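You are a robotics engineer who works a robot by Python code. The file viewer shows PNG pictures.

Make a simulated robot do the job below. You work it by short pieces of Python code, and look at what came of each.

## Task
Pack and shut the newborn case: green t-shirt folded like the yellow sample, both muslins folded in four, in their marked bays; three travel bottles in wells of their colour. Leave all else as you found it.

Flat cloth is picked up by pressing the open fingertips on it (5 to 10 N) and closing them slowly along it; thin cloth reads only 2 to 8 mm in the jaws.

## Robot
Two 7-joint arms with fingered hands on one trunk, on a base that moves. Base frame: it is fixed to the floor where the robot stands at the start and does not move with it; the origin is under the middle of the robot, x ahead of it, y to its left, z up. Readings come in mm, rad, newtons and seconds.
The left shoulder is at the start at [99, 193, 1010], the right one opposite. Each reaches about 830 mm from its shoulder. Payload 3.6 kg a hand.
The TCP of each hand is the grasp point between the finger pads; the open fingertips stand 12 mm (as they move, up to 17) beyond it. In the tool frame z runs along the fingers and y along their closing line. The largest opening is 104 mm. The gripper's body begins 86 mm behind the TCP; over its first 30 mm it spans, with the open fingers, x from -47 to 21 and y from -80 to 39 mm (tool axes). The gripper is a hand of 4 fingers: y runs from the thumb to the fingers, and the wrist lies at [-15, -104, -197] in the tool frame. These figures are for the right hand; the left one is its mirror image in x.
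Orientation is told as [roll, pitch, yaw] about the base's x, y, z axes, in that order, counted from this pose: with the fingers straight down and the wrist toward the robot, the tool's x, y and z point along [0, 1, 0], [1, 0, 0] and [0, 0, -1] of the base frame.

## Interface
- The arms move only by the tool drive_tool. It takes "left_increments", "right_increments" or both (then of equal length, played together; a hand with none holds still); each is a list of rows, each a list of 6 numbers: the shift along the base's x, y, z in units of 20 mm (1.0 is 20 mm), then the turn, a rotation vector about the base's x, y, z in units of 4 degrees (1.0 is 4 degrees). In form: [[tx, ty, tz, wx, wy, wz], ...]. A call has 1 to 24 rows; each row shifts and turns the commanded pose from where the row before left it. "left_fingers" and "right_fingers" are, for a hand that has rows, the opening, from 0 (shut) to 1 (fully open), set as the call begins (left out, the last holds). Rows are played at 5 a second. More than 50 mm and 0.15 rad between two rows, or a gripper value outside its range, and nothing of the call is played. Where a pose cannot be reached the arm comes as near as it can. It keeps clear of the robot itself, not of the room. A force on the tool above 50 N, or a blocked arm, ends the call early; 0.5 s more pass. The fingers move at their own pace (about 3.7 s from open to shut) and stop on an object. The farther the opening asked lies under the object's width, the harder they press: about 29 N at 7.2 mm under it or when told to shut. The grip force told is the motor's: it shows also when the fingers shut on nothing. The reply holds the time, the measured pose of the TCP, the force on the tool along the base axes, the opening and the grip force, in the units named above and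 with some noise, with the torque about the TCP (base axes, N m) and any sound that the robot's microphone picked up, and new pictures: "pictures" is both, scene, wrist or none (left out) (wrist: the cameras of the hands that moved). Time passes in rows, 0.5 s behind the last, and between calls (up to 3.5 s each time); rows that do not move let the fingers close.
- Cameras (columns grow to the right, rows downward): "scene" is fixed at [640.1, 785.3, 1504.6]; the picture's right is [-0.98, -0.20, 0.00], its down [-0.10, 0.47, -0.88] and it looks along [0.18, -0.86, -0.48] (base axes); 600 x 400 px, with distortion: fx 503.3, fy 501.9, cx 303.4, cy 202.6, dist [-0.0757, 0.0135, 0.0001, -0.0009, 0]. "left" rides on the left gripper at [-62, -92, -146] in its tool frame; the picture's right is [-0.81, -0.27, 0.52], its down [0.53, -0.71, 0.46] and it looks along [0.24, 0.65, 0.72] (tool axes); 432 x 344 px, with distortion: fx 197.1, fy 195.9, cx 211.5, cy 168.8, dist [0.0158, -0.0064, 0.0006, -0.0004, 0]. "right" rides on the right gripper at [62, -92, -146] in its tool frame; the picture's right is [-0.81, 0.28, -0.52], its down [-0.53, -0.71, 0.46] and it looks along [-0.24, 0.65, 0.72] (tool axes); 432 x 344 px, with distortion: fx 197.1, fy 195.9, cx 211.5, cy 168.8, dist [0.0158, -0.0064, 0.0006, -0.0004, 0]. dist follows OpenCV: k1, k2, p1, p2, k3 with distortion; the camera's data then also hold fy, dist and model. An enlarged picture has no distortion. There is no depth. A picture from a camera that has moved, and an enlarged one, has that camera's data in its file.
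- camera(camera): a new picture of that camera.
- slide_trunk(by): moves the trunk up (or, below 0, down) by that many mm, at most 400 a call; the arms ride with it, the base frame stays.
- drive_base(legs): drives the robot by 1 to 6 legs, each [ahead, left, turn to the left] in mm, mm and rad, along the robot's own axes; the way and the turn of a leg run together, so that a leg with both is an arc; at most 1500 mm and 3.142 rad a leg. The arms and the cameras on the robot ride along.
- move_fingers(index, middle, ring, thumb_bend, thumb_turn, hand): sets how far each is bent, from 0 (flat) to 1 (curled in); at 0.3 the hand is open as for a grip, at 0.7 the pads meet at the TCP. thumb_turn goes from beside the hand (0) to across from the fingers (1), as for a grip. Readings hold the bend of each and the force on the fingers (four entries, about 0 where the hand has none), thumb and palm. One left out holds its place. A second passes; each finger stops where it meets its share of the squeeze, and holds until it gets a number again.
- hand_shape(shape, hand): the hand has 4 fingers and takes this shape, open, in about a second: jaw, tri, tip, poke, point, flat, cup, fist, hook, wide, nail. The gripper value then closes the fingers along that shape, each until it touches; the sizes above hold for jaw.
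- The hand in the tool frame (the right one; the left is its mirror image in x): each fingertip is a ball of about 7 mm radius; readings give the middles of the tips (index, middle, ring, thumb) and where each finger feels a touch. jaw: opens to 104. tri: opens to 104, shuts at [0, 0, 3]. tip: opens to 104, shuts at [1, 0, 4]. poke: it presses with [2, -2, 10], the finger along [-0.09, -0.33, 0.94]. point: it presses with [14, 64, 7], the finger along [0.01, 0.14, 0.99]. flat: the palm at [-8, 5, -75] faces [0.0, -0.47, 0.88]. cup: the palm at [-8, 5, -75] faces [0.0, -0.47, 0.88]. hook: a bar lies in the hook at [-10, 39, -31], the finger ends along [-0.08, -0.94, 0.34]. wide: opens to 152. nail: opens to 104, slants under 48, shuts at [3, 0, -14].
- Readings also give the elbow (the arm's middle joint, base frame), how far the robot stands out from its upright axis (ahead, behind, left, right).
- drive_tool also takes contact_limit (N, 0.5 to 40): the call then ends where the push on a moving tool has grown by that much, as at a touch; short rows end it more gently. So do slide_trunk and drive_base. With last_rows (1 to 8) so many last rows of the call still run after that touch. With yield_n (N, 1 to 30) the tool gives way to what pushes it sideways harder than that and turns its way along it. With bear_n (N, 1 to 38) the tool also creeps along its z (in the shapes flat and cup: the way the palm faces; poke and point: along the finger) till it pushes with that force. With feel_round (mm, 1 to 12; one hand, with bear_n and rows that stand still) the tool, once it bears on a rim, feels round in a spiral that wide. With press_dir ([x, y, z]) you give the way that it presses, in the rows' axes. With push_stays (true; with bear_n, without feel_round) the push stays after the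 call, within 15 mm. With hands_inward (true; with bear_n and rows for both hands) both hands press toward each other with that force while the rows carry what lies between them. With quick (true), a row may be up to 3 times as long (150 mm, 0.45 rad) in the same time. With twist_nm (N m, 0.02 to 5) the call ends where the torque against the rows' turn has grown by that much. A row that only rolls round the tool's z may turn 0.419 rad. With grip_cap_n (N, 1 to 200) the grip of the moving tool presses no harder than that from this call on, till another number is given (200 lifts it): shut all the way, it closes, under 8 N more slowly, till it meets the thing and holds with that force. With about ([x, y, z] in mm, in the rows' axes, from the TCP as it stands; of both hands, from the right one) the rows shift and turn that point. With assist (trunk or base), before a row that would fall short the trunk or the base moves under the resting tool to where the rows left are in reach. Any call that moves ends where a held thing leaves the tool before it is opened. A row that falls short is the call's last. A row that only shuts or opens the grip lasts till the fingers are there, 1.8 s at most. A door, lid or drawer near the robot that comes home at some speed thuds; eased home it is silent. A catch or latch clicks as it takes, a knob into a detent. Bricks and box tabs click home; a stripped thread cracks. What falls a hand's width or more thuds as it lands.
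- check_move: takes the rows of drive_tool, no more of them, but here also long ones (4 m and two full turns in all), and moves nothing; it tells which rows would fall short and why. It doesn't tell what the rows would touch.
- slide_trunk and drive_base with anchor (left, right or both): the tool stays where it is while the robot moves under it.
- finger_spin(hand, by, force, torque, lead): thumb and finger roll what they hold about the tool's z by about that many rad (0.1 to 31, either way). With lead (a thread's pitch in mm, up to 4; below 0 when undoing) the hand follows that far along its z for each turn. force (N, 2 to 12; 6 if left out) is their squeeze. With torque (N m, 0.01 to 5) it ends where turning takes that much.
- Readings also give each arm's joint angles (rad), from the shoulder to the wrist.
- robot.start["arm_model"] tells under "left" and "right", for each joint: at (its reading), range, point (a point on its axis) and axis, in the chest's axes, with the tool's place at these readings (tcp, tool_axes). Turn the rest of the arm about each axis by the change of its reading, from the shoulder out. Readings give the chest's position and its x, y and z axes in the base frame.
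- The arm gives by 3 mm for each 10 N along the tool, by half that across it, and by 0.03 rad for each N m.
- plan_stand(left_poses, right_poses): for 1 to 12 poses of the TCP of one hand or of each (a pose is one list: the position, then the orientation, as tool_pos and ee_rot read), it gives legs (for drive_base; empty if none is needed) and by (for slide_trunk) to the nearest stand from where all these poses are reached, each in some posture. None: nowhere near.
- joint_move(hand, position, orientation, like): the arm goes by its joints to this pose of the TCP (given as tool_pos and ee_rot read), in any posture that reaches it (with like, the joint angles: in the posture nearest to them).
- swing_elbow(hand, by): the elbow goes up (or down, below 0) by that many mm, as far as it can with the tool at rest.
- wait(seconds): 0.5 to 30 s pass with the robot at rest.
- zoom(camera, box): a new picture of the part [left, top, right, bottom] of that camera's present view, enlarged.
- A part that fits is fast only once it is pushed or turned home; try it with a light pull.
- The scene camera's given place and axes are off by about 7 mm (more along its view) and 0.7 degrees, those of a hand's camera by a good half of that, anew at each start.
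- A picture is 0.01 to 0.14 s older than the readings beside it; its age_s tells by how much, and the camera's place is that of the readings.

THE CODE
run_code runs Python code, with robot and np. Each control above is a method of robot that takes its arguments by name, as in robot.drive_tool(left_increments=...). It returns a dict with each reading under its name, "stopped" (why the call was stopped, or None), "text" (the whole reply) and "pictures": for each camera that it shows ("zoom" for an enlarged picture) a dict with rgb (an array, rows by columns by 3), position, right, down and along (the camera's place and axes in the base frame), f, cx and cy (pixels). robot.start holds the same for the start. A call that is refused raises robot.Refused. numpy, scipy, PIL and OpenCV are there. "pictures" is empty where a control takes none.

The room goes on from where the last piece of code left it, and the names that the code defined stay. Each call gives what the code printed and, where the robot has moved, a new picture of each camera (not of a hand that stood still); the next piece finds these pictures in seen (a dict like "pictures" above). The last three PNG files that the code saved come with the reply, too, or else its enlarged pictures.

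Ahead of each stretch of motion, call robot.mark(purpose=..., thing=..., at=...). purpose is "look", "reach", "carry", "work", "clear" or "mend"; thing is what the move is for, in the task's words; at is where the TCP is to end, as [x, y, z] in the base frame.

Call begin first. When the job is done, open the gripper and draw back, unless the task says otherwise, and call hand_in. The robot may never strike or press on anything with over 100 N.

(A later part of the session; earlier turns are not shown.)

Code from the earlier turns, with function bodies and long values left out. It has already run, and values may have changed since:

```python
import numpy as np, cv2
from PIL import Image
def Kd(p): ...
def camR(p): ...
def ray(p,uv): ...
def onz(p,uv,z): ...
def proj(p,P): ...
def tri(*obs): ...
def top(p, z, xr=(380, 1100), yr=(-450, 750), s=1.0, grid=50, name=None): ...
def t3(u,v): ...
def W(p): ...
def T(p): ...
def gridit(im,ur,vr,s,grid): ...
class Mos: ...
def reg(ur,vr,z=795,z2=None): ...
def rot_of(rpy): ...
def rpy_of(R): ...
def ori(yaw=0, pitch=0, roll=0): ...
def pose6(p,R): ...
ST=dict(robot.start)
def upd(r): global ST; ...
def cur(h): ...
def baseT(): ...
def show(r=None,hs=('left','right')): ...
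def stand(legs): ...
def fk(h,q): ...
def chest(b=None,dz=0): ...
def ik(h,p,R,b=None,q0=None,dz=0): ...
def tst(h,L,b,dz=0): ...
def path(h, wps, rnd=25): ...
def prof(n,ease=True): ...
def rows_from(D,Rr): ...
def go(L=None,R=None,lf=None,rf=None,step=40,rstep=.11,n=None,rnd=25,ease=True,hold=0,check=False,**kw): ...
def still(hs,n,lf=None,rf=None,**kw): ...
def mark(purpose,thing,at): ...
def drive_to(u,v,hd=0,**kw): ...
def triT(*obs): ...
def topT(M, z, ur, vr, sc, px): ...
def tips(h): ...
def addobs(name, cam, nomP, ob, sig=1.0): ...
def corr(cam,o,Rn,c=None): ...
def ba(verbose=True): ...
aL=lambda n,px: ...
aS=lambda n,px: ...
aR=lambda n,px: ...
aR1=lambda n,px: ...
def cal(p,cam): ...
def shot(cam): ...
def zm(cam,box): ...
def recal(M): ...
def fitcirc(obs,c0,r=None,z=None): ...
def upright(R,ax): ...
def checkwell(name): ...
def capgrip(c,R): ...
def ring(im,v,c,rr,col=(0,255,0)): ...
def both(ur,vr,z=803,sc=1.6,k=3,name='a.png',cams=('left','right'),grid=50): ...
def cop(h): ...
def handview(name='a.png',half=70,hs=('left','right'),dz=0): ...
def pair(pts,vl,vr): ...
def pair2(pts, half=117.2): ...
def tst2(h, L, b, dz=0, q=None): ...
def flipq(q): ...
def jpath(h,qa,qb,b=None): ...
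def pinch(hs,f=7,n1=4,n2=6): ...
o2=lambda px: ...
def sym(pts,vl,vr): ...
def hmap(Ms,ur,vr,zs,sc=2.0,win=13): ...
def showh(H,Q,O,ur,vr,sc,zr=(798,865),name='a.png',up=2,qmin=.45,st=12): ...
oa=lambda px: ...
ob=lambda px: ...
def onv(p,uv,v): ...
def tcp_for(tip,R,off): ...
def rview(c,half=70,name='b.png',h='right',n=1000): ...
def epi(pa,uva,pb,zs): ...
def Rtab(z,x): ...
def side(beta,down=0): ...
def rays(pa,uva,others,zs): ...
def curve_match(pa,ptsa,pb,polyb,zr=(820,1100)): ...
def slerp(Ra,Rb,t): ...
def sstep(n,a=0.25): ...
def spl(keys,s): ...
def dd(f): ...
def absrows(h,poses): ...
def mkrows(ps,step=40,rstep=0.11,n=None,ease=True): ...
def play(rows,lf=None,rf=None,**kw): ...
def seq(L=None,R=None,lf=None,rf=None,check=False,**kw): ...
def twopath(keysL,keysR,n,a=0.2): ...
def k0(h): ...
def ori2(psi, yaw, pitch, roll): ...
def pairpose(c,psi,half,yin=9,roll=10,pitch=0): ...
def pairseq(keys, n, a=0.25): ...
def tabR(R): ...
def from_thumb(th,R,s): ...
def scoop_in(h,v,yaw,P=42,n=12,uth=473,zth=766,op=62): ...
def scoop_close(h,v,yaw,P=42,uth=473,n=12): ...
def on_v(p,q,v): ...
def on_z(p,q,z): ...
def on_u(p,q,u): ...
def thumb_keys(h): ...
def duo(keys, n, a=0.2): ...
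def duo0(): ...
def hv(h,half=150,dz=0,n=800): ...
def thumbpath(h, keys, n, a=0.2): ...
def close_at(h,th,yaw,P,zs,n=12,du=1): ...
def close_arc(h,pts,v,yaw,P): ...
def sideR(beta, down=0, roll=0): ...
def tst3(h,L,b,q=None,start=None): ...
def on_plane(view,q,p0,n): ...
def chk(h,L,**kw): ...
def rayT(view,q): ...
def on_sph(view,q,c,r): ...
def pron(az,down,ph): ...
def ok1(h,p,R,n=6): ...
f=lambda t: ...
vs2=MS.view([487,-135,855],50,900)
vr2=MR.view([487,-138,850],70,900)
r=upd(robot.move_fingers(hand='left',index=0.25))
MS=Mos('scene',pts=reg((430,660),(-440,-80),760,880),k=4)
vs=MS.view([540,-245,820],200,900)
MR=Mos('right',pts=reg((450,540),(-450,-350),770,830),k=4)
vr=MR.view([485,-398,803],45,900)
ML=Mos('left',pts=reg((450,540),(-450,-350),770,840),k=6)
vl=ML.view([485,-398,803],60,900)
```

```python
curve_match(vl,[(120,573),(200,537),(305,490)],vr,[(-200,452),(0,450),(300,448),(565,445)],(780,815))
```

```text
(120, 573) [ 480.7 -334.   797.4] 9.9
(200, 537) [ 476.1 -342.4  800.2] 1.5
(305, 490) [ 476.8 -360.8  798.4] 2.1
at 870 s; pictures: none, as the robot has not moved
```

```python
pr,Rr=cur('right')
mark('work','teal muslin',pr-[15,0,0])
S=[0]+list(sstep(8,.3))
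r=seq(R=[(pr+np.array([-15,-1,0])*t,Rr) for t in S],bear_n=2.5); print(tips('right').round(1))
MR=Mos('right',pts=reg((440,540),(-450,-350),770,830),k=4); vr=MR.view([475,-398,803],45,900)
ML=Mos('left',pts=reg((440,540),(-450,-330),770,840),k=6); vl=ML.view([480,-380,803],60,900)
Image.fromarray(np.hstack([vl['rgb'],vr['rgb']])).save('a.png')
MS=Mos('scene',pts=reg((430,660),(-440,-80),760,880),k=4); vs=MS.view([540,-265,820],200,1000); Image.fromarray(vs['rgb']).save('b.png')
```

```text
right p [ 487.  -377.3  817.3] yaw/pitch/roll [ 8.3 26.2 19.6] F [3.6 1.2 5.1] open 0.0 grip 29.2 ff [0.2, 0.1, 3.8, 0.0, 0.0, 0.0] elb [ 269. -762.  890.]
t 872.6 base [-6.620e+01 -3.964e+02  1.000e-01]
  > right joints allow a turn about the tool's z of: [1.745, -5.934]
[[ 490.4 -368.6  817.1]
 [ 495.  -383.6  812. ]
 [ 498.4 -401.7  807.8]
 [ 489.  -377.1  815.2]]
at 873 s; pictures: scene, right, left, a.png, b.png
```

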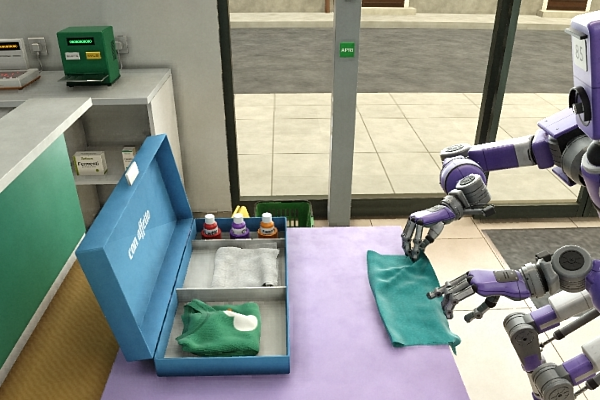

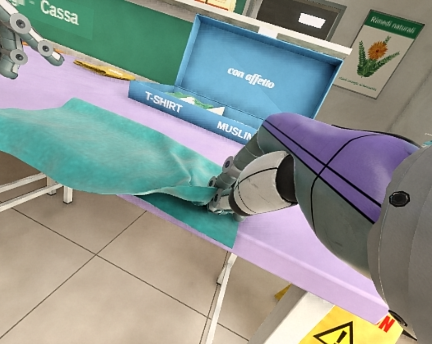

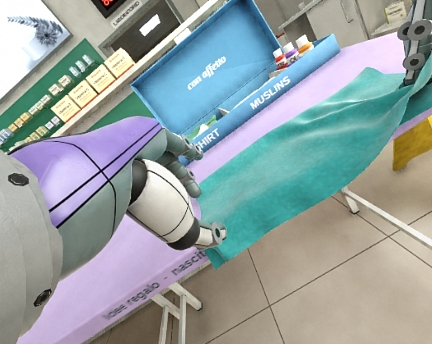

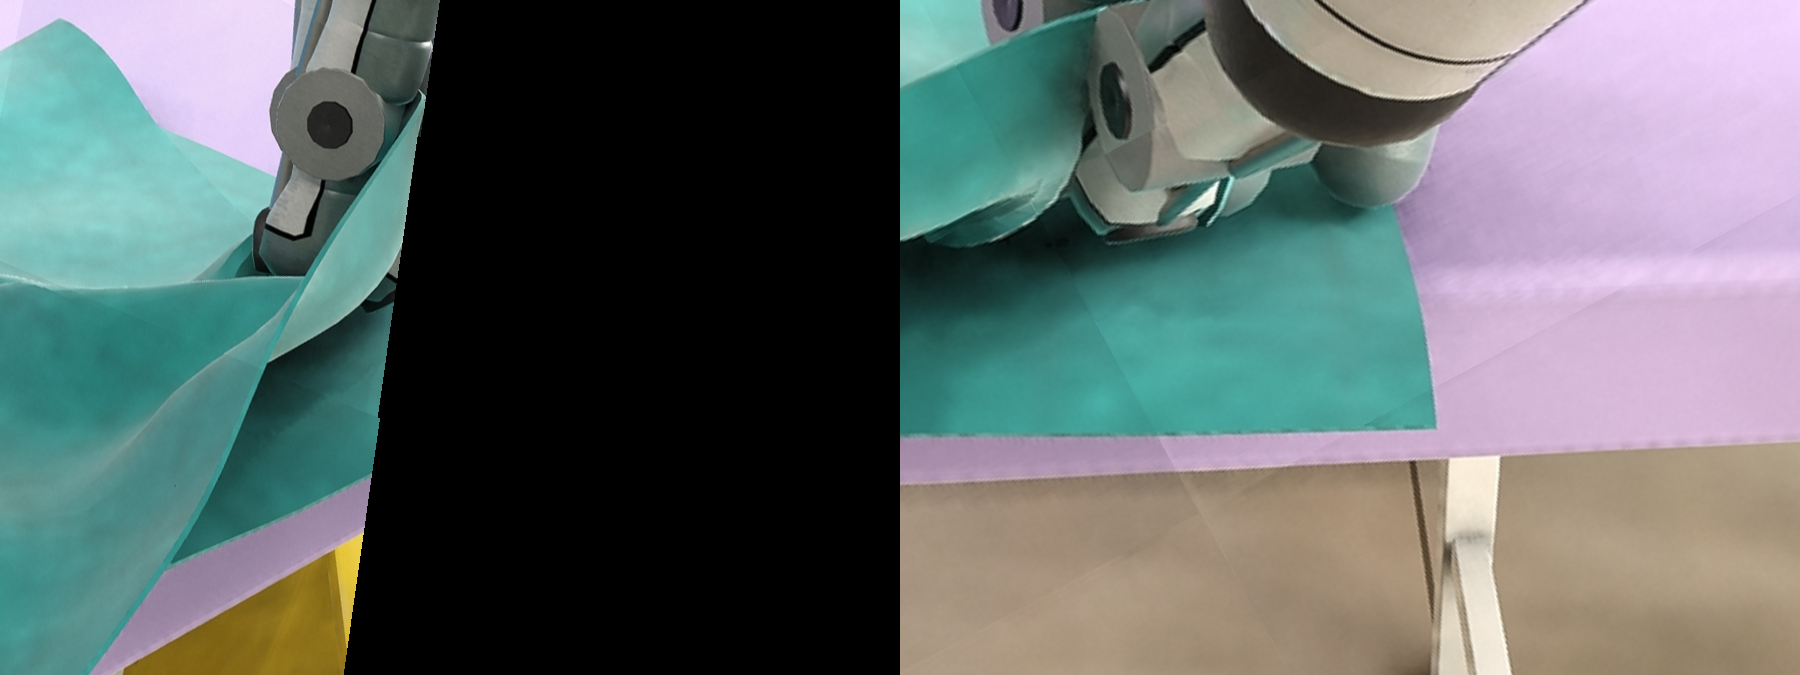

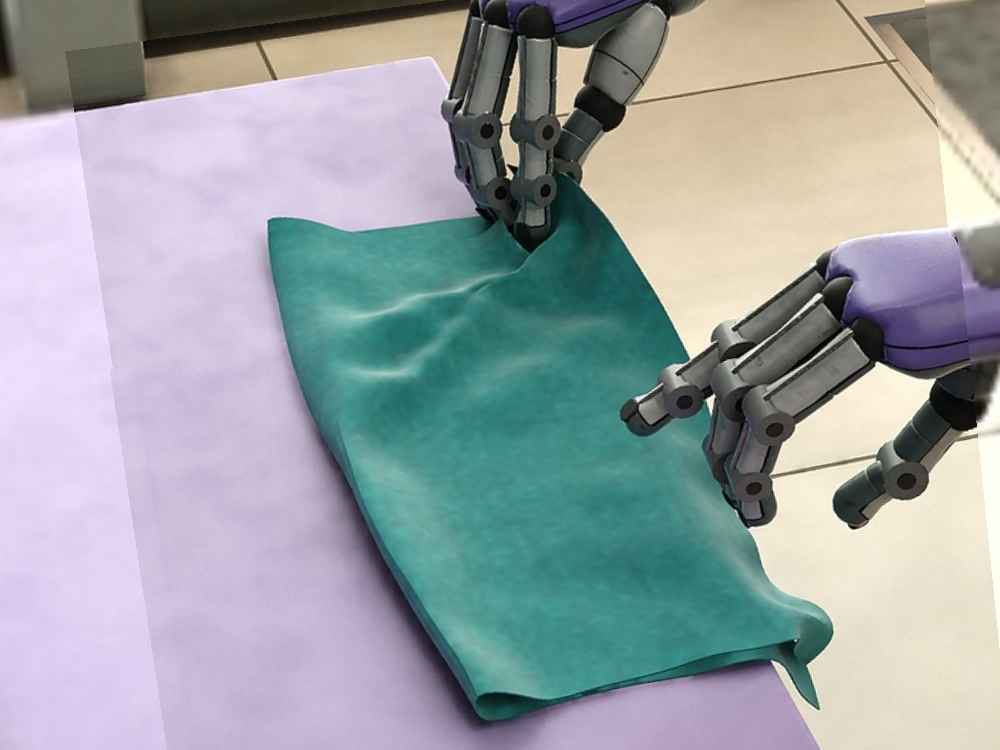

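```python
curve_match(vl,[(200,552),(280,517),(365,480)],vr,[(-300,440),(0,436),(300,433),(536,429)],(770,815))
pr,Rr=cur('right'); RR=ori(12,32); pe=np.array([488,-399.5,816.5])
s=sstep(11,.2)
K=spl([[0,*pr,0],[.18,*(pr+[-3,0,0]),0],[.36,*(pr+[-2,0,7]),0.05],[.75,487,-394,823,.7],[1,*pe,1]],s); R_=[(k[:3],slerp(Rr,RR,float(np.clip(k[3],0,1)))) for k in K]
if seq(R=R_,check=True):
    r=seq(R=R_); print(tips('right').round(1))
    MR=Mos('right',pts=reg((440,540),(-450,-350),770,830),k=4); vr=MR.view([475,-398,805],45,900)
    MS=Mos('scene',pts=reg((430,660),(-440,-80),760,880),k=4); vs=MS.view([540,-265,820],200,900)
    Image.fromarray(np.hstack([vr['rgb'],vs['rgb']])).save('a.png')
```

```text
(200, 552) [ 469.6 -325.   799.3] 1.5
(280, 517) [ 470.8 -338.9  797.2] 1.4
(365, 480) [ 476.  -359.   791.7] 0.4
right 11 max step 6.3 max rot 0.075
every row is in reach
right p [ 486.9 -398.8  814.4] yaw/pitch/roll [11.8 31.8  0.6] F [2.3 0.6 3.8] open 0.0 grip 12.8 ff [0.0, 0.0, 0.0, 0.0, 0.0, 0.1] elb [ 284. -742.  894.]
t 875.2 base [-6.620e+01 -3.964e+02  1.000e-01]
  > right joints allow a turn about the tool's z of: [0.698, -1.396]
[[ 491.9 -391.1  813.4]
 [ 496.  -409.8  810.5]
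 [ 492.1 -425.3  813.9]
 [ 488.6 -401.7  812. ]]
at 875 s; pictures: scene, right, a.png
```

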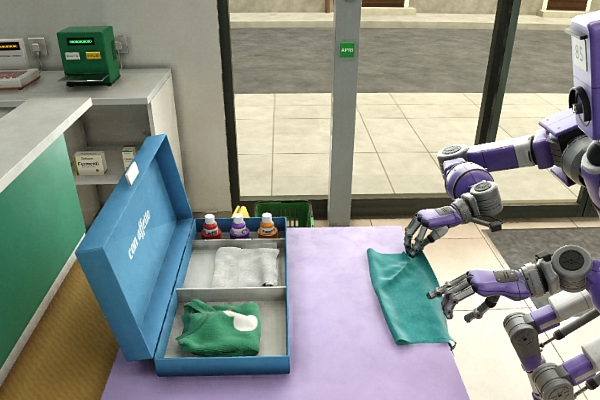

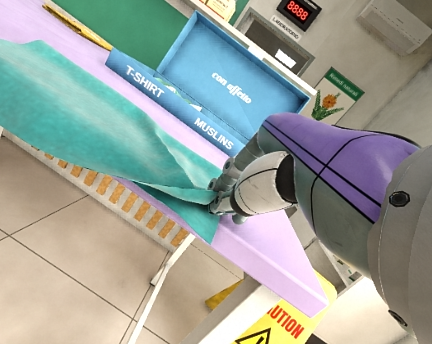

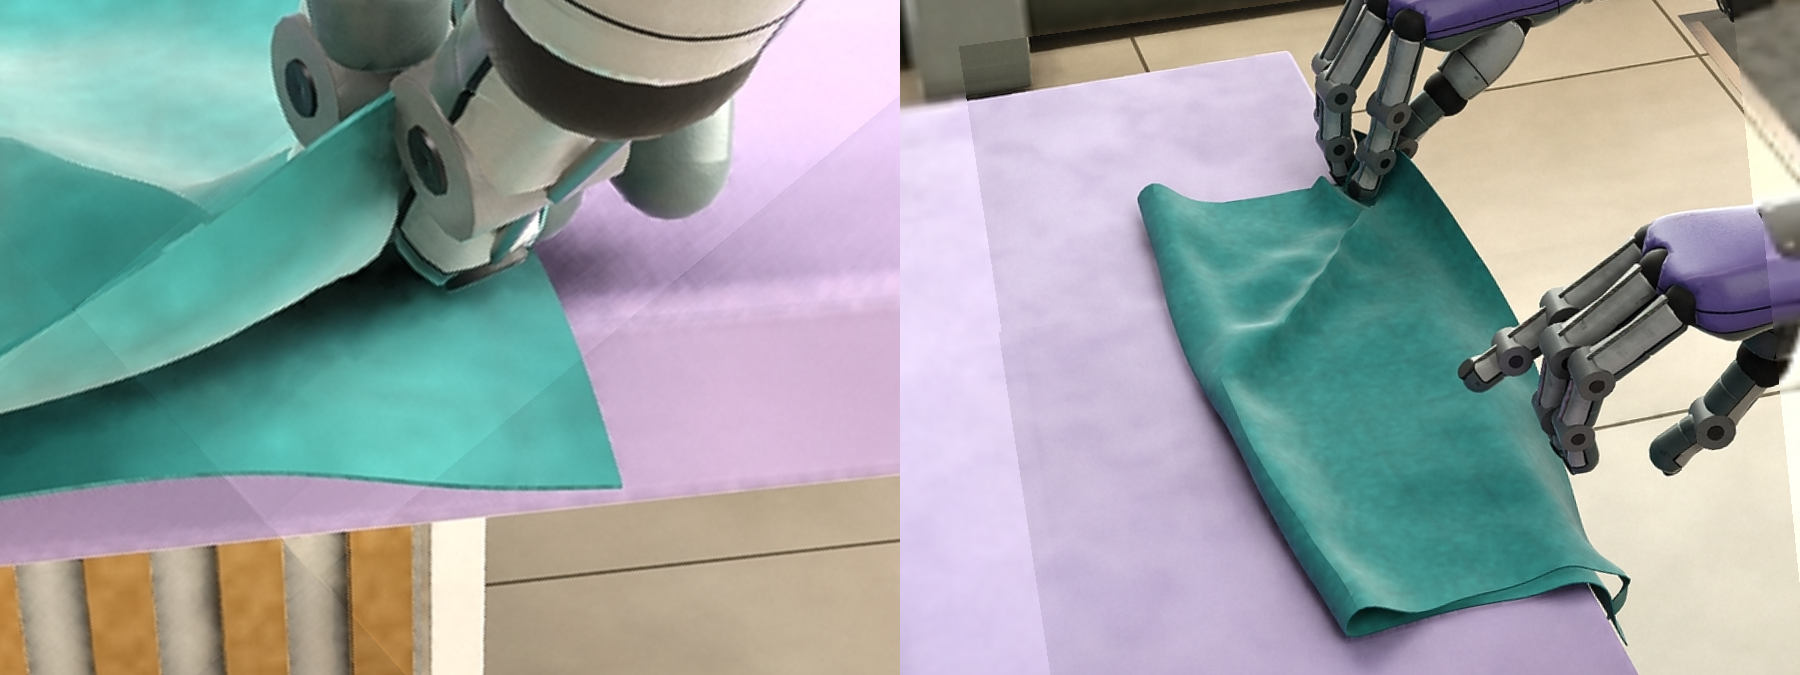

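```python
print('foldL',on_z(vs,(446,622),808).round(),'foldR',on_z(vs,(238,195),815).round(),'fold mid',on_z(vs,(330,425),808).round(),'hemL',on_v(vs,(727,642),-100).round())
print('C',[on_z(vr,(621,487),z).round(1).tolist() for z in (795,790,785,780)])
MS=Mos('scene',pts=reg((430,660),(-440,-80),760,880),k=4); Image.fromarray(MS.top(808,(420,660),(-450,-60),2.5,20)).save('c.png')
ML=Mos('left',pts=reg((440,540),(-420,-100),730,830),k=3); vl=ML.view([470,-260,785],170,1000)
MR=Mos('right',pts=reg((440,540),(-420,-100),730,830),k=3); vr2=MR.view([470,-290,785],170,1000)
Image.fromarray(np.hstack([vl['rgb'],vr2['rgb']])).save('a.png')
print(robot.wait(seconds=0.5)['right_grasp_force'])
```

```text
foldL [ 592. -102.  808.] foldR [ 602. -412.  815.] fold mid [ 604. -236.  808.] hemL [ 471. -100.  765.]
C [[460.2, -412.1, 795.0], [467.6, -414.3, 790.0], [475.0, -416.6, 785.0], [482.4, -418.9, 780.0]]
13.1
at 876 s; pictures: scene, c.png, a.png
```

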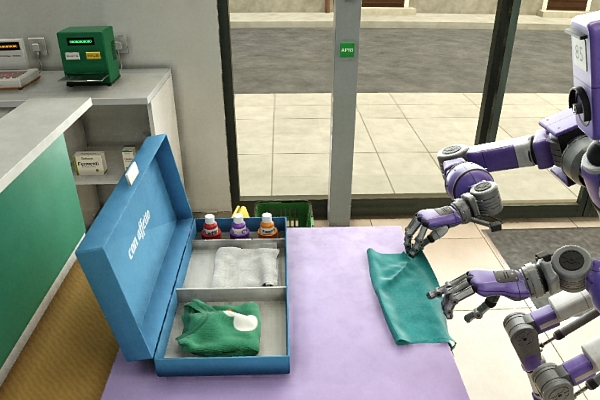

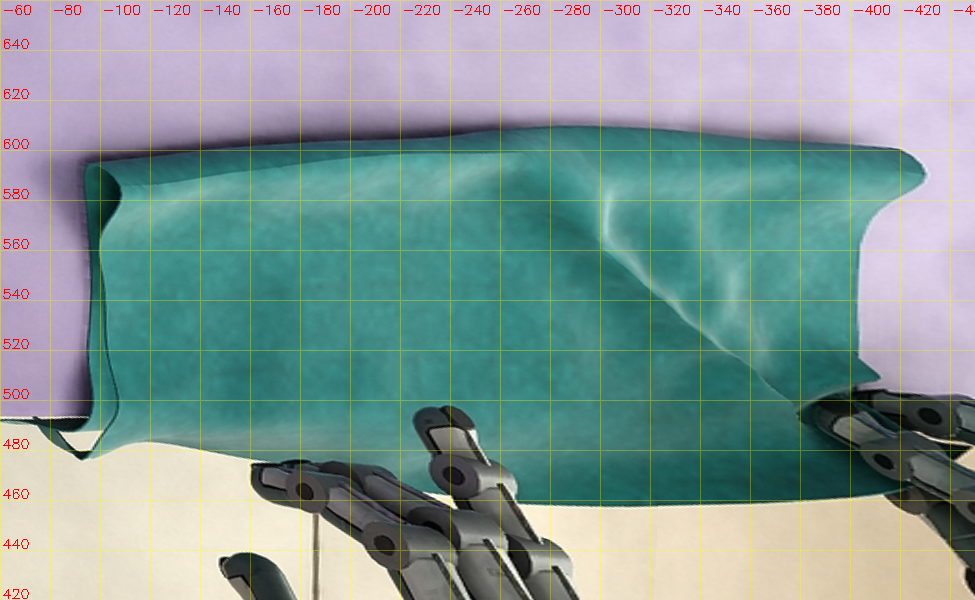

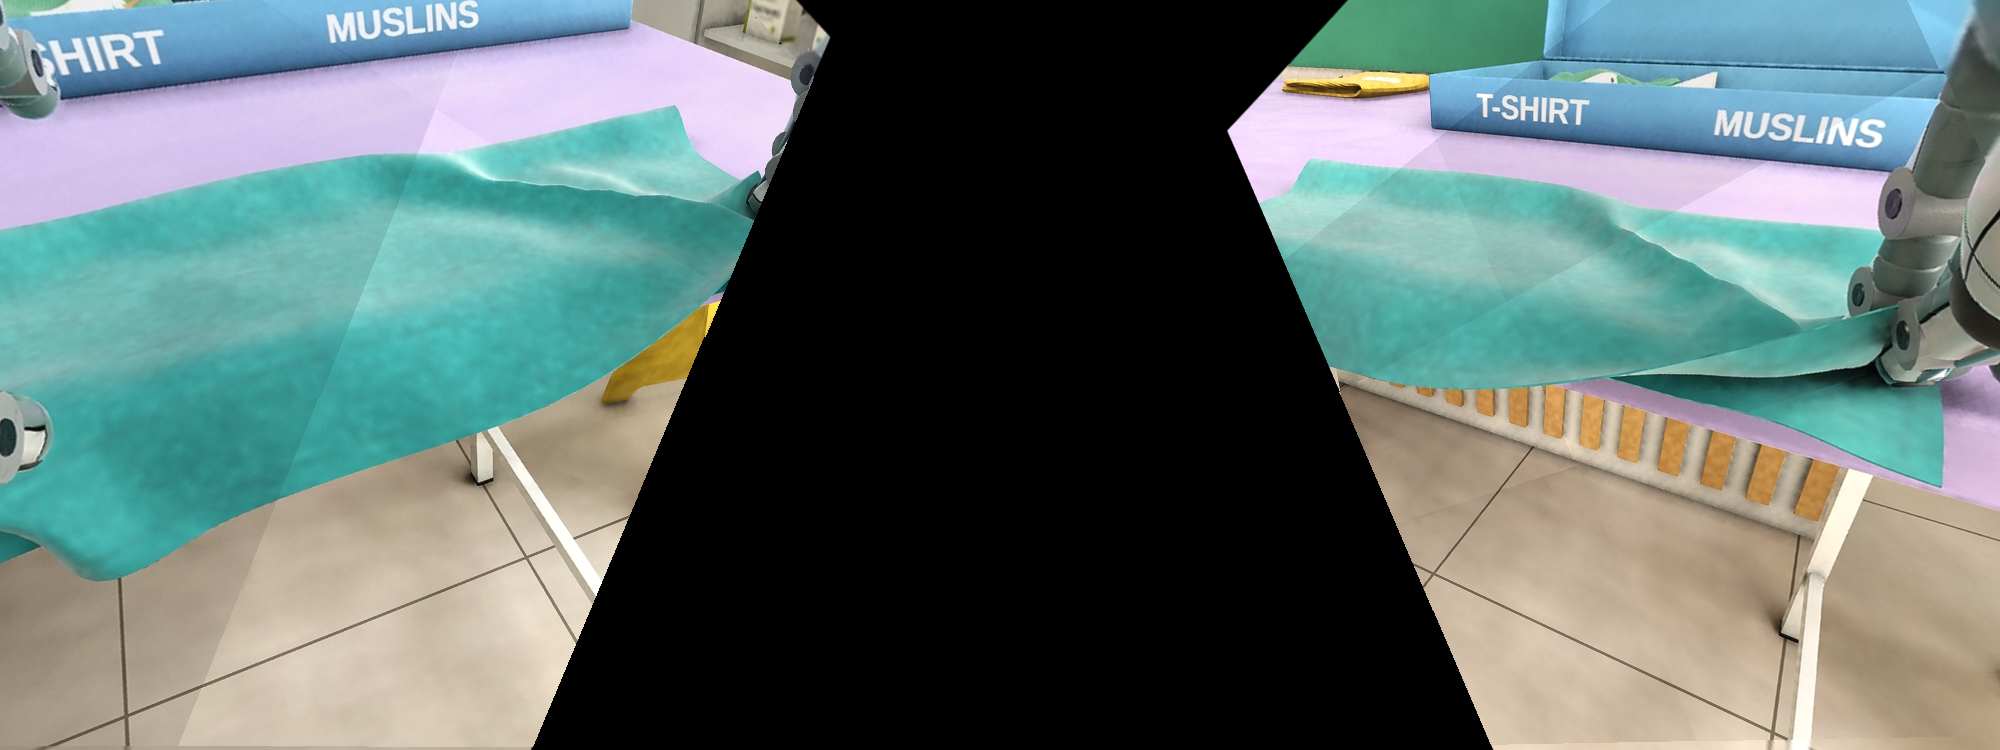

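```python
tr,_=thumb_keys('right')
Rp=thumbpath('right',[[.14,*(tr+[-2,0,1]),12,32,12],[.3,*(tr+[-14,-3,2]),12,32,19],[.46,452,-410,826,14,27,22],[.66,462,-415,866,24,14,22],[1,530,-392,858,42,-6,22]],18)
Lp=thumbpath('left',[[.3,442,-150,850,-7,20,26],[.7,428,-235,856,-4,17,30],[1,418,-285,838,-2,24,34]],18)
if seq(Lp,Rp,check=True):
    mark('clear','teal muslin',Rp[-1][0])
    r=seq(Lp,Rp,lf=56,rf=30)
    print(tips('right').round())
    MS=Mos('scene',pts=reg((430,660),(-440,-80),760,880),k=4); vs=MS.view([540,-265,820],200,1000); Image.fromarray(vs['rgb']).save('b.png')
    ML=Mos('left',pts=reg((440,520),(-440,-350),760,830),k=5); vl=ML.view([475,-398,795],50,900)
    MS=Mos('scene',pts=reg((440,540),(-440,-350),760,830),k=6); vs2=MS.view([475,-398,795],50,900)
    Image.fromarray(np.hstack([vl['rgb'],vs2['rgb']])).save('a.png')
```

```text
left 18 max step 17.0 max rot 0.032
right 18 max step 16.5 max rot 0.109
every row is in reach
left p [ 447.6 -286.1  854.6] yaw/pitch/roll [-2.2 23.9  0.1] F [ 0.1  0.1 -0.4] open 55.5 grip 0.0 ff [0.0, 0.0, 0.0, 0.0, 0.0, 0.0] elb [231.  -4. 875.]
right p [ 546.3 -377.5  857.8] yaw/pitch/roll [41.9 -6.4  0. ] F [ 0.2  0.1 -0.1] open 31.9 grip 0.0 ff [0.0, 0.0, 0.1, 0.1, 0.0, 0.1] elb [ 336. -672.  987.]
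t 879.8 base [-6.620e+01 -3.964e+02  1.000e-01]
  > left joints allow a turn about the tool's z of: [3.491, -0.349]
  > right joints allow a turn about the tool's z of: [2.094, -1.222]
[[ 558. -358.  851.]
 [ 570. -371.  851.]
 [ 581. -384.  856.]
 [ 528. -394.  858.]]
at 880 s; pictures: scene, right, left, b.png, a.png
```

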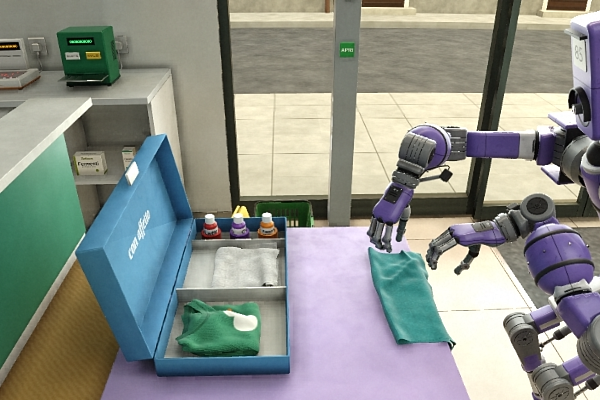

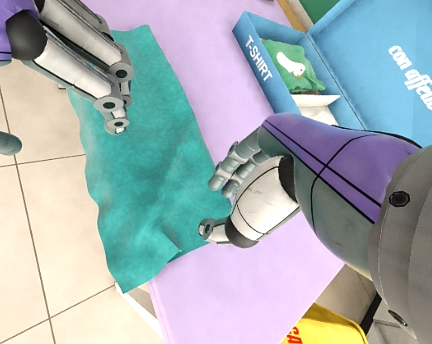

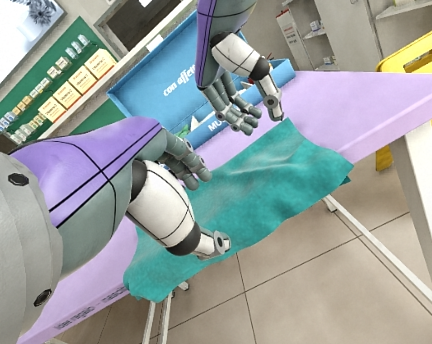

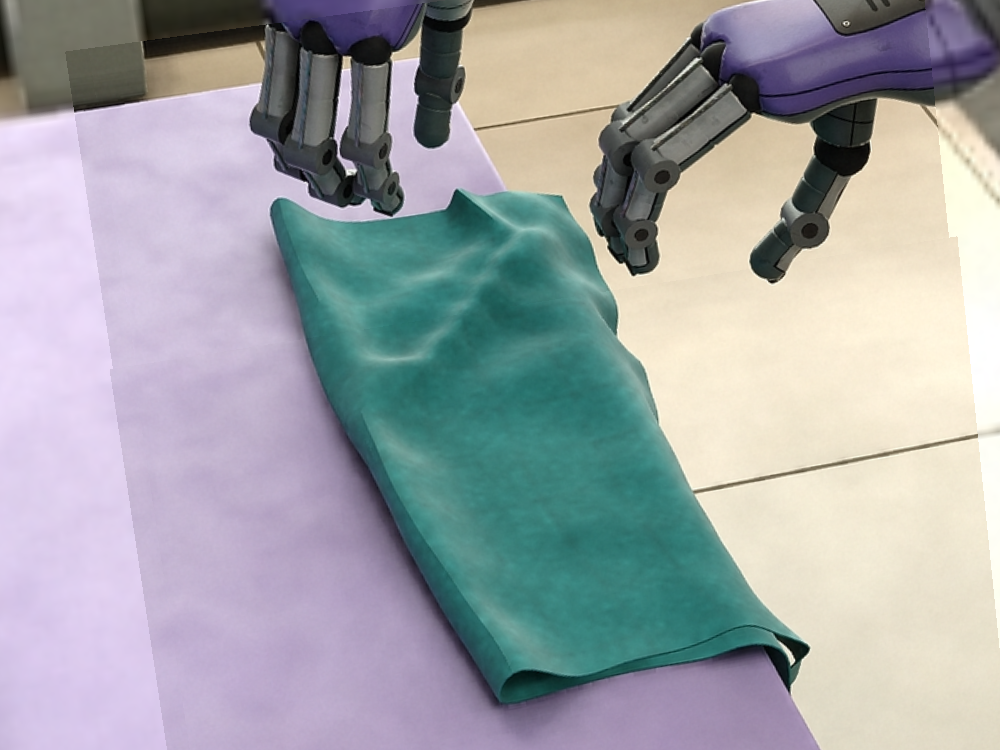

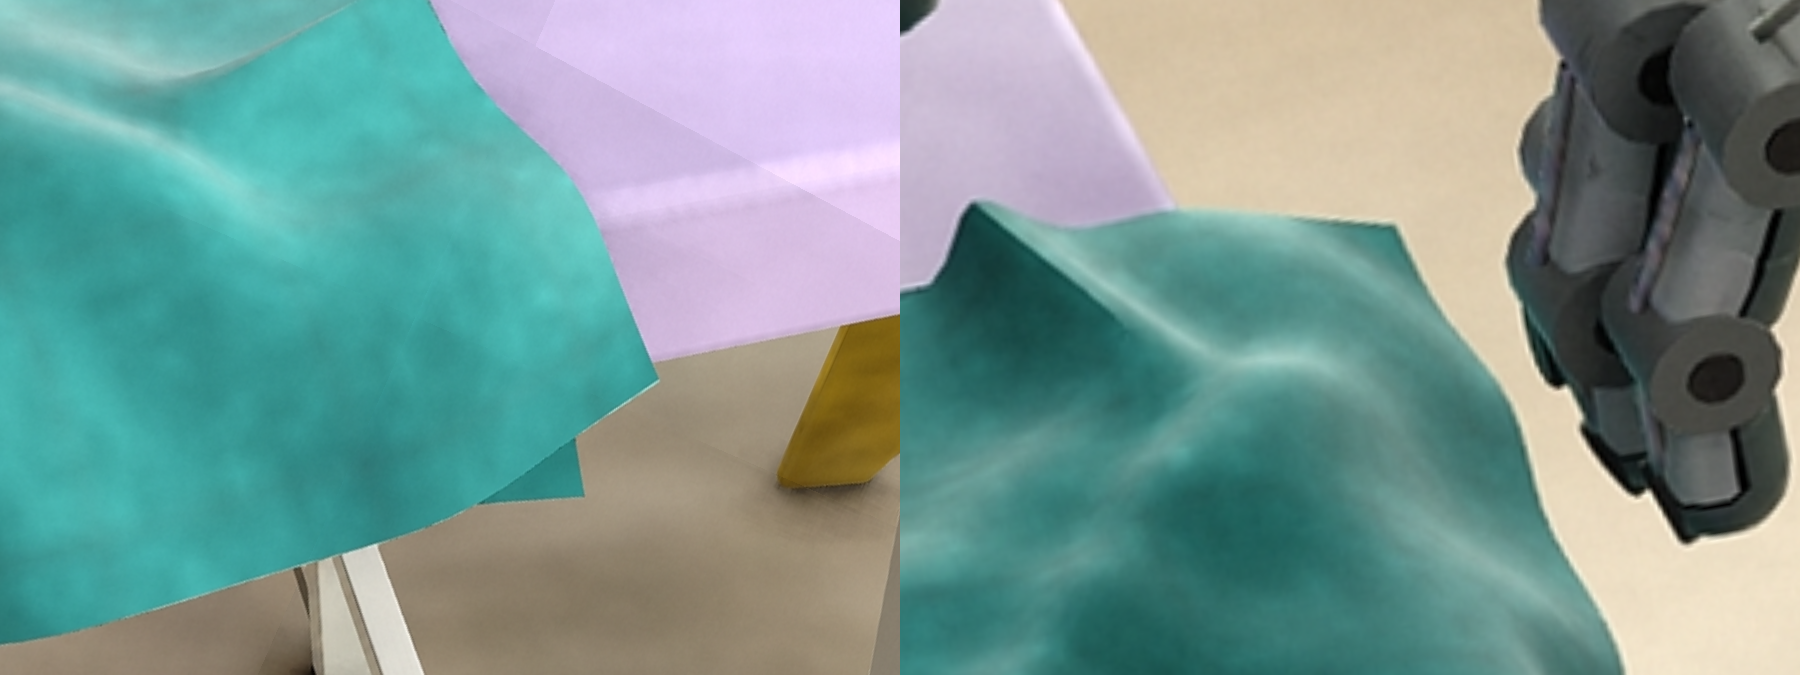

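```python
MR=Mos('right',pts=reg((440,520),(-440,-350),760,830),k=5); vr=MR.view([475,-398,795],55,900); Image.fromarray(vr['rgb']).save('a.png')
print('top',triT((vl,(658,380)),(vs2,(495,227))))
```

```text
top (array([ 462.8, -418.2,  794.3]), [0.2, 0.2])
at 880 s; pictures: a.png
```

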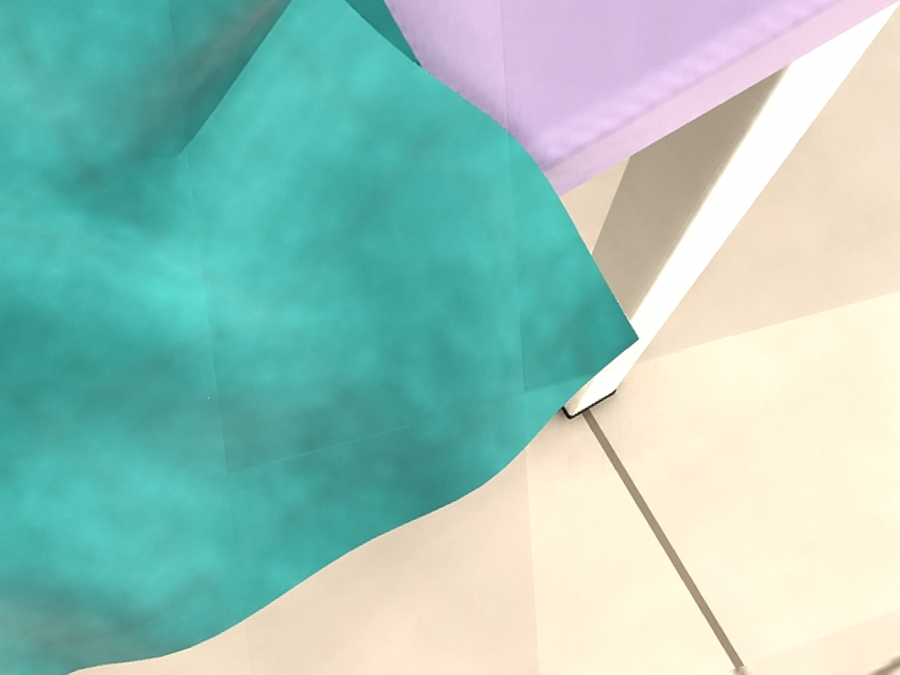

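```python
print('C',[on_v(vl,(584,496),v).round(0).tolist() for v in (-410,-414,-418)], [on_v(vl,(485,503),v).round(0).tolist() for v in (-398,-402,-406)])
curve_match(vl,[(580,437),(480,503),(350,552),(180,603),(20,640)],vr,[(637,340),(560,410),(480,487),(370,540),(280,598),(190,648),(75,672)],(760,815))
```

```text
C [[462.0, -410.0, 779.0], [472.0, -414.0, 768.0], [483.0, -418.0, 757.0]] [[461.0, -398.0, 782.0], [474.0, -402.0, 769.0], [486.0, -406.0, 756.0]]
(580, 437) [ 461.7 -408.9  789. ] 1.9
(480, 503) [ 458.9 -396.6  784.9] 1.0
(350, 552) [ 458.9 -382.   781.6] 2.4
(180, 603) [ 459.3 -363.2  778.8] 0.7
(20, 640) [ 461.  -346.   776.6] 1.4
at 880 s; pictures: none, as the robot has not moved
```

```python
pr,Rr=cur('right'); n=18
Lp=thumbpath('left',[[.3,420,-345,812,-4,42,38],[.58,428,-388,770,-5,66,42],[.8,450,-394,748,-5,80,43.3],[1,484,-394,747,-5,84,43.3]],n)
pe=np.array([558,-366,819.5]); R_=[(pr+(pe-pr)*np.array([min(1,1.6*t),min(1,1.6*t),t]),Rr) for t in np.minimum(1,sstep(n,.2)*1.5)]
if seq(Lp,R_,check=True):
    mark('reach','teal muslin, open corners',[478,-394,808])
    r=seq(Lp,R_,lf=72); print(tips('left').round(1),tips('right').round(1))
    ML=Mos('left',pts=reg((440,510),(-440,-350),730,830),k=5); vl3=ML.view([475,-398,780],50,900)
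    MS=Mos('scene',pts=reg((430,560),(-440,-330),730,860),k=6); vs2=MS.view([490,-390,800],85,900)
    Image.fromarray(np.hstack([vl3['rgb'],vs2['rgb']])).save('a.png')
```

```text
left 18 max step 14.6 max rot 0.107
right 18 max step 4.7 max rot 0.0
every row is in reach
left p [ 486.2 -393.6  790. ] yaw/pitch/roll [-5.6 84.   0.8] F [ 0.  -0.6 -0.6] open 70.3 grip 0.0 ff [0.0, 0.0, 0.0, 0.1, 0.1, 0.0] elb [214. -90. 782.]
right p [ 558.  -365.6  819.4] yaw/pitch/roll [41.8 -6.2  0. ] F [0.4 0.5 0.1] open 31.9 grip 0.1 ff [0.0, 0.0, 0.0, 0.1, 0.1, 0.0] elb [ 337. -661.  973.]
t 883.9 base [-6.620e+01 -3.964e+02  1.000e-01]
  > left joints allow a turn about the tool's z of: [4.189, -2.443]
  > right joints allow a turn about the tool's z of: [1.92, -1.047]
[[ 493.9 -400.3  832.8]
 [ 495.3 -383.9  832.1]
 [ 493.3 -366.9  832.8]
 [ 484.6 -393.2  746.7]] [[ 569.8 -346.   813. ]
 [ 581.5 -359.   812.3]
 [ 594.  -371.4  816.7]
 [ 540.  -381.7  819. ]]
at 884 s; pictures: scene, right, left, a.png
```

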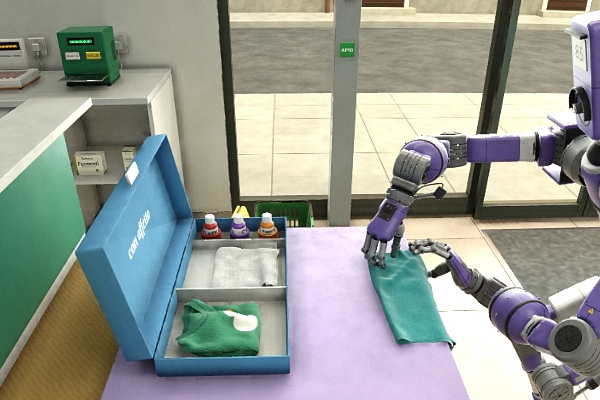

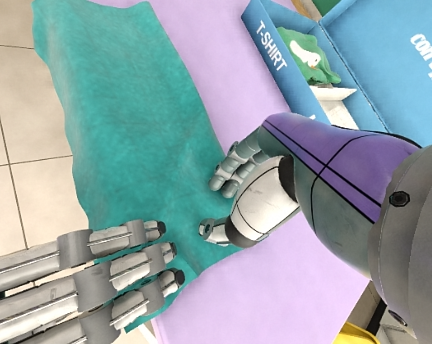

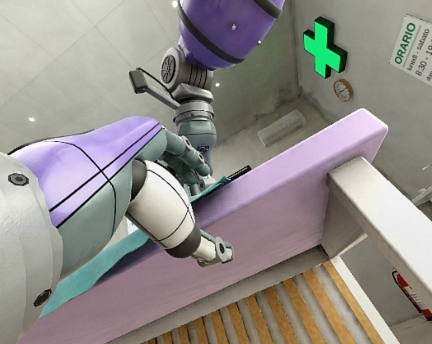

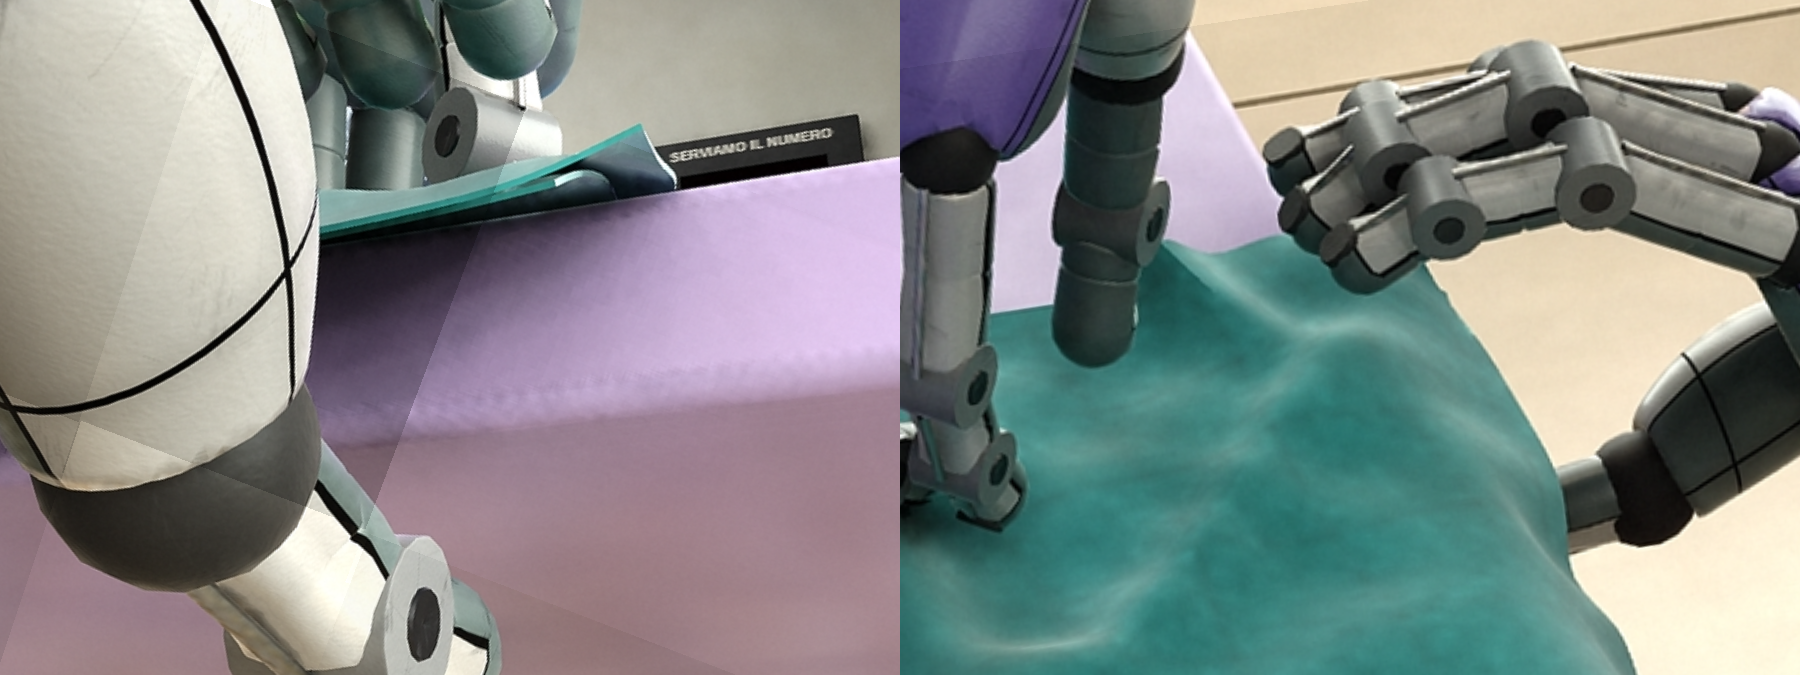

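```python
print('top',triT((vl,(658,380)),(vl3,(640,124))),'bottom',triT((vl,(584,496)),(vl3,(555,183))))
curve_match(vl3,[(520,193),(440,213),(330,236)],vl,[(584,496),(485,503),(300,520),(100,540)],(760,815))
print(T(np.array(vl3['position'])).round())
```

```text
top (array([ 462.7, -420.4,  794.8]), [2.4, 2.4]) bottom (array([ 457.1, -411.3,  785.9]), [3.6, 3.6])
(520, 193) [ 456.4 -411.3  786.2] 34.1
(440, 213) [ 457.2 -402.6  785.8] 3.2
(330, 236) [ 458.8 -389.9  786. ] 0.5
[ 326. -446.  712.]
at 884 s; pictures: none, as the robot has not moved
```

```python
pts=[(483,751),(481,757),(479,764),(478,770),(477.5,776),(477.5,782),(477.5,787),(477.5,792),(477.5,796),(477.5,799),(477.5,801.5),(477.5,803),(477.5,804),(477.5,804),(477.5,804),(477.5,804),(477.5,804)]
s0=ST['left_opening']/2+7.3; LL=[]; n=len(pts)
for i,(u,z) in enumerate(pts):
    t=min(1,(i+1)/12); R=ori(-5+5*t,84-14*t*t); s=max(7.5,s0-2.7*(i+0.6)); LL.append((from_thumb([u,-394,z],R,s),R))
pr,Rr=cur('right'); R_=[(pr+[0,0,-2.5*min(1,(i+1)/2)],Rr) for i in range(n)]
if seq(LL,R_,check=True):
    r=seq(LL,R_,lf=0); print(tips('left').round(1))
    v=hv('left',50,0,900)
    MS=Mos('scene',pts=reg((430,560),(-440,-330),760,860),k=6); vs2=MS.view([490,-390,810],75,900)
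    Image.fromarray(np.hstack([v['rgb'],vs2['rgb']])).save('a.png')
```

```text
left 17 max step 4.7 max rot 0.04
right 17 max step 1.2 max rot 0.0
every row is in reach
left p [ 477.5 -394.3  812.6] yaw/pitch/roll [-0.2 70.3  0.1] F [ 0.3 -0.3  1.3] open 0.0 grip 29.1 ff [0.0, 0.0, 0.1, 0.1, 0.0, 0.0] elb [215. -92. 781.]
right p [ 557.9 -365.4  817.4] yaw/pitch/roll [41.8 -6.2  0. ] F [0.2 0.6 0.3] open 31.9 grip 0.1 ff [0.0, 0.0, 0.1, 0.1, 0.0, 0.1] elb [ 337. -661.  972.]
t 887.3 base [-6.620e+01 -3.964e+02  1.000e-01]
  > left joints allow a turn about the tool's z of: [4.712, -2.443]
  > right joints allow a turn about the tool's z of: [1.92, -1.047]
[[ 478.3 -400.3  809.4]
 [ 479.6 -384.9  809.3]
 [ 477.9 -367.4  812.5]
 [ 473.6 -395.6  796.1]]
at 887 s; pictures: scene, left, a.png
```

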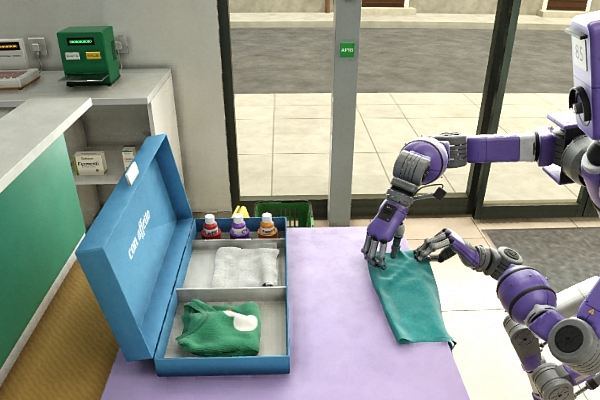

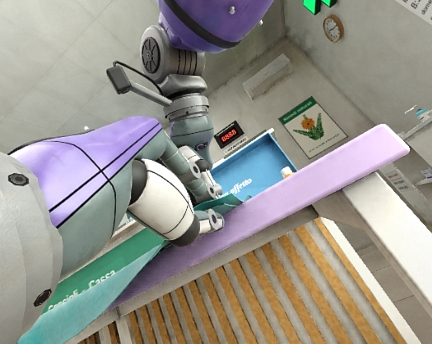

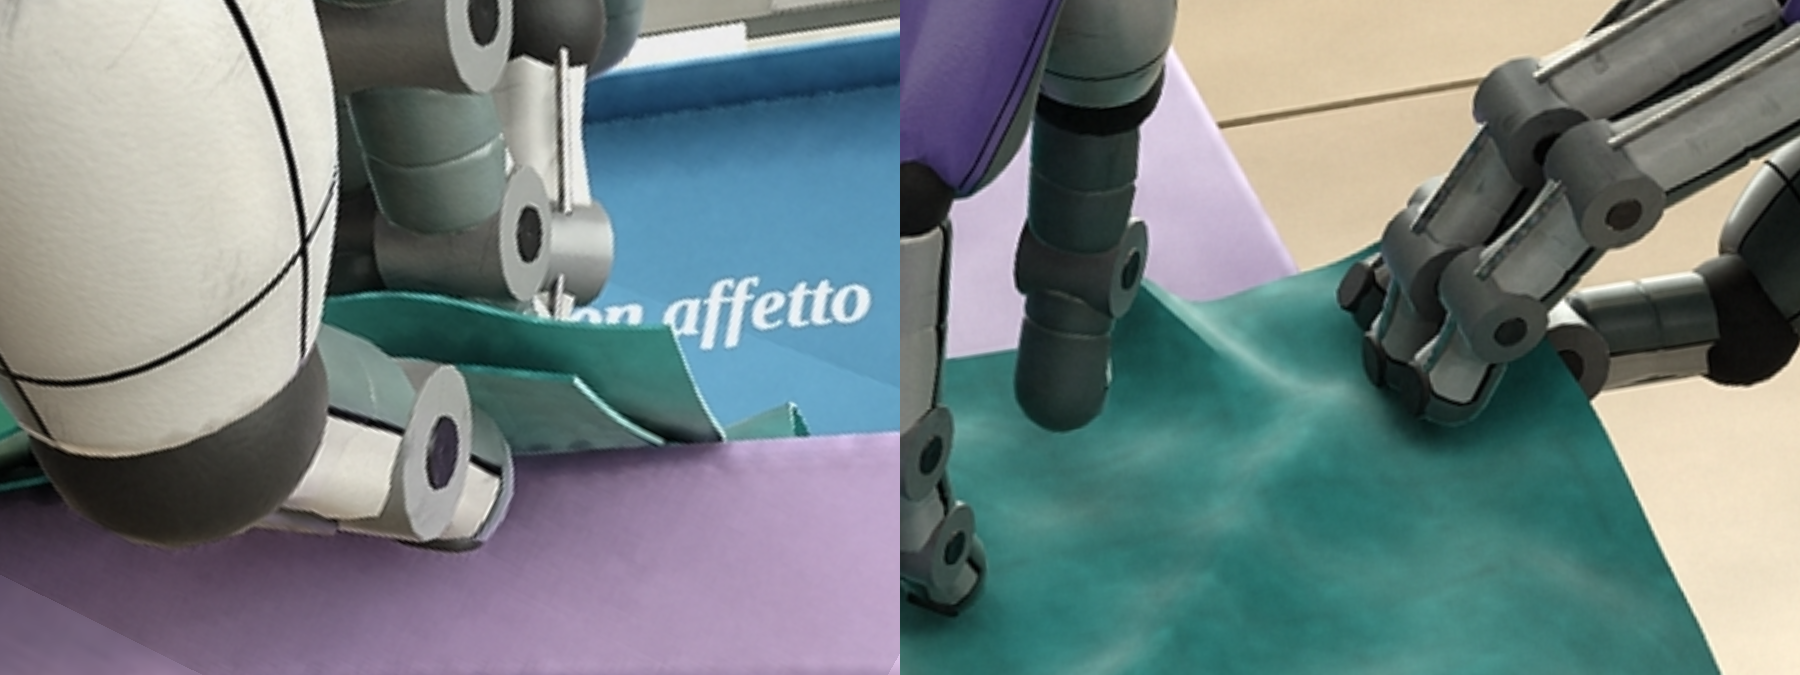

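```python
r=upd(robot.wait(seconds=0.5)); show(r,('left',)); print(ST['left_fingertips'],ST['left_bend']); print(r['text'][:900])
```

```text
left p [ 477.4 -394.2  812.7] yaw/pitch/roll [-0.3 70.3  0.1] F [ 0.1 -0.4  1.5] open 0.0 grip 29.4 ff [0.0, 0.1, 0.0, 0.1, 0.0, 0.0] elb [215. -92. 781.]
t 887.8 base [-6.620e+01 -3.964e+02  1.000e-01]
[[-5.3, -1.9, 2.4], [9.4, -2.4, 3.1], [26.9, 0.0, 0.4], [-1.3, -16.6, 2.5]] [0.72, 0.72, 0.72, 0.62, 1.0]
t: 887.8
left_tool_pos: [560.0, -264.1, 812.7]
left_ee_rot: [0.002, -1.227, 0.244]
left_ft_force: [0.2, -0.4, 1.5]
left_mean force: [0.3, -0.37, 1.39]
left_moment: [0.01, -0.09, 0.03]
left_opening: 0.0
left_grasp_force: 29.4
left_shape: jaw
left_bend: [0.72, 0.72, 0.72, 0.62, 1.0]
left_finger forces: [0.0, 0.1, 0.0, 0.1, 0.0, 0.0]
left_fingertips: [[-5.3, -1.9, 2.4], [9.4, -2.4, 3.1], [26.9, 0.0, 0.4], [-1.3, -16.6, 2.5]]
left_joint angles: [1.314, 0.468, -1.45, 2.047, -1.155, -1.47, 1.524]
left_elbow: [231.0, -35.9, 781.0]
right_tool_pos: [630.9, -216.3, 817.4]
right_ee_rot: [0.0, 0.108, 0.979]
right_ft_force: [0.1, 0.6, 0.3]
right_mean force: [0.1, 0.69, 0.27]
right_moment: [-0.09, 0.03, -0.02]
right_opening: 31.9
right_grasp_force: 0.1
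right_shape: jaw
right_bend: [0.59, 0.58, 0.59, 0.57, 1.0]
right_finger forces: [0.0, 0.0, 0.1, 0.0, 0.0, 0.0]
right_fingertips: [[6.7, 22.4, 4.0], [-1
at 888 s; pictures: scene
```

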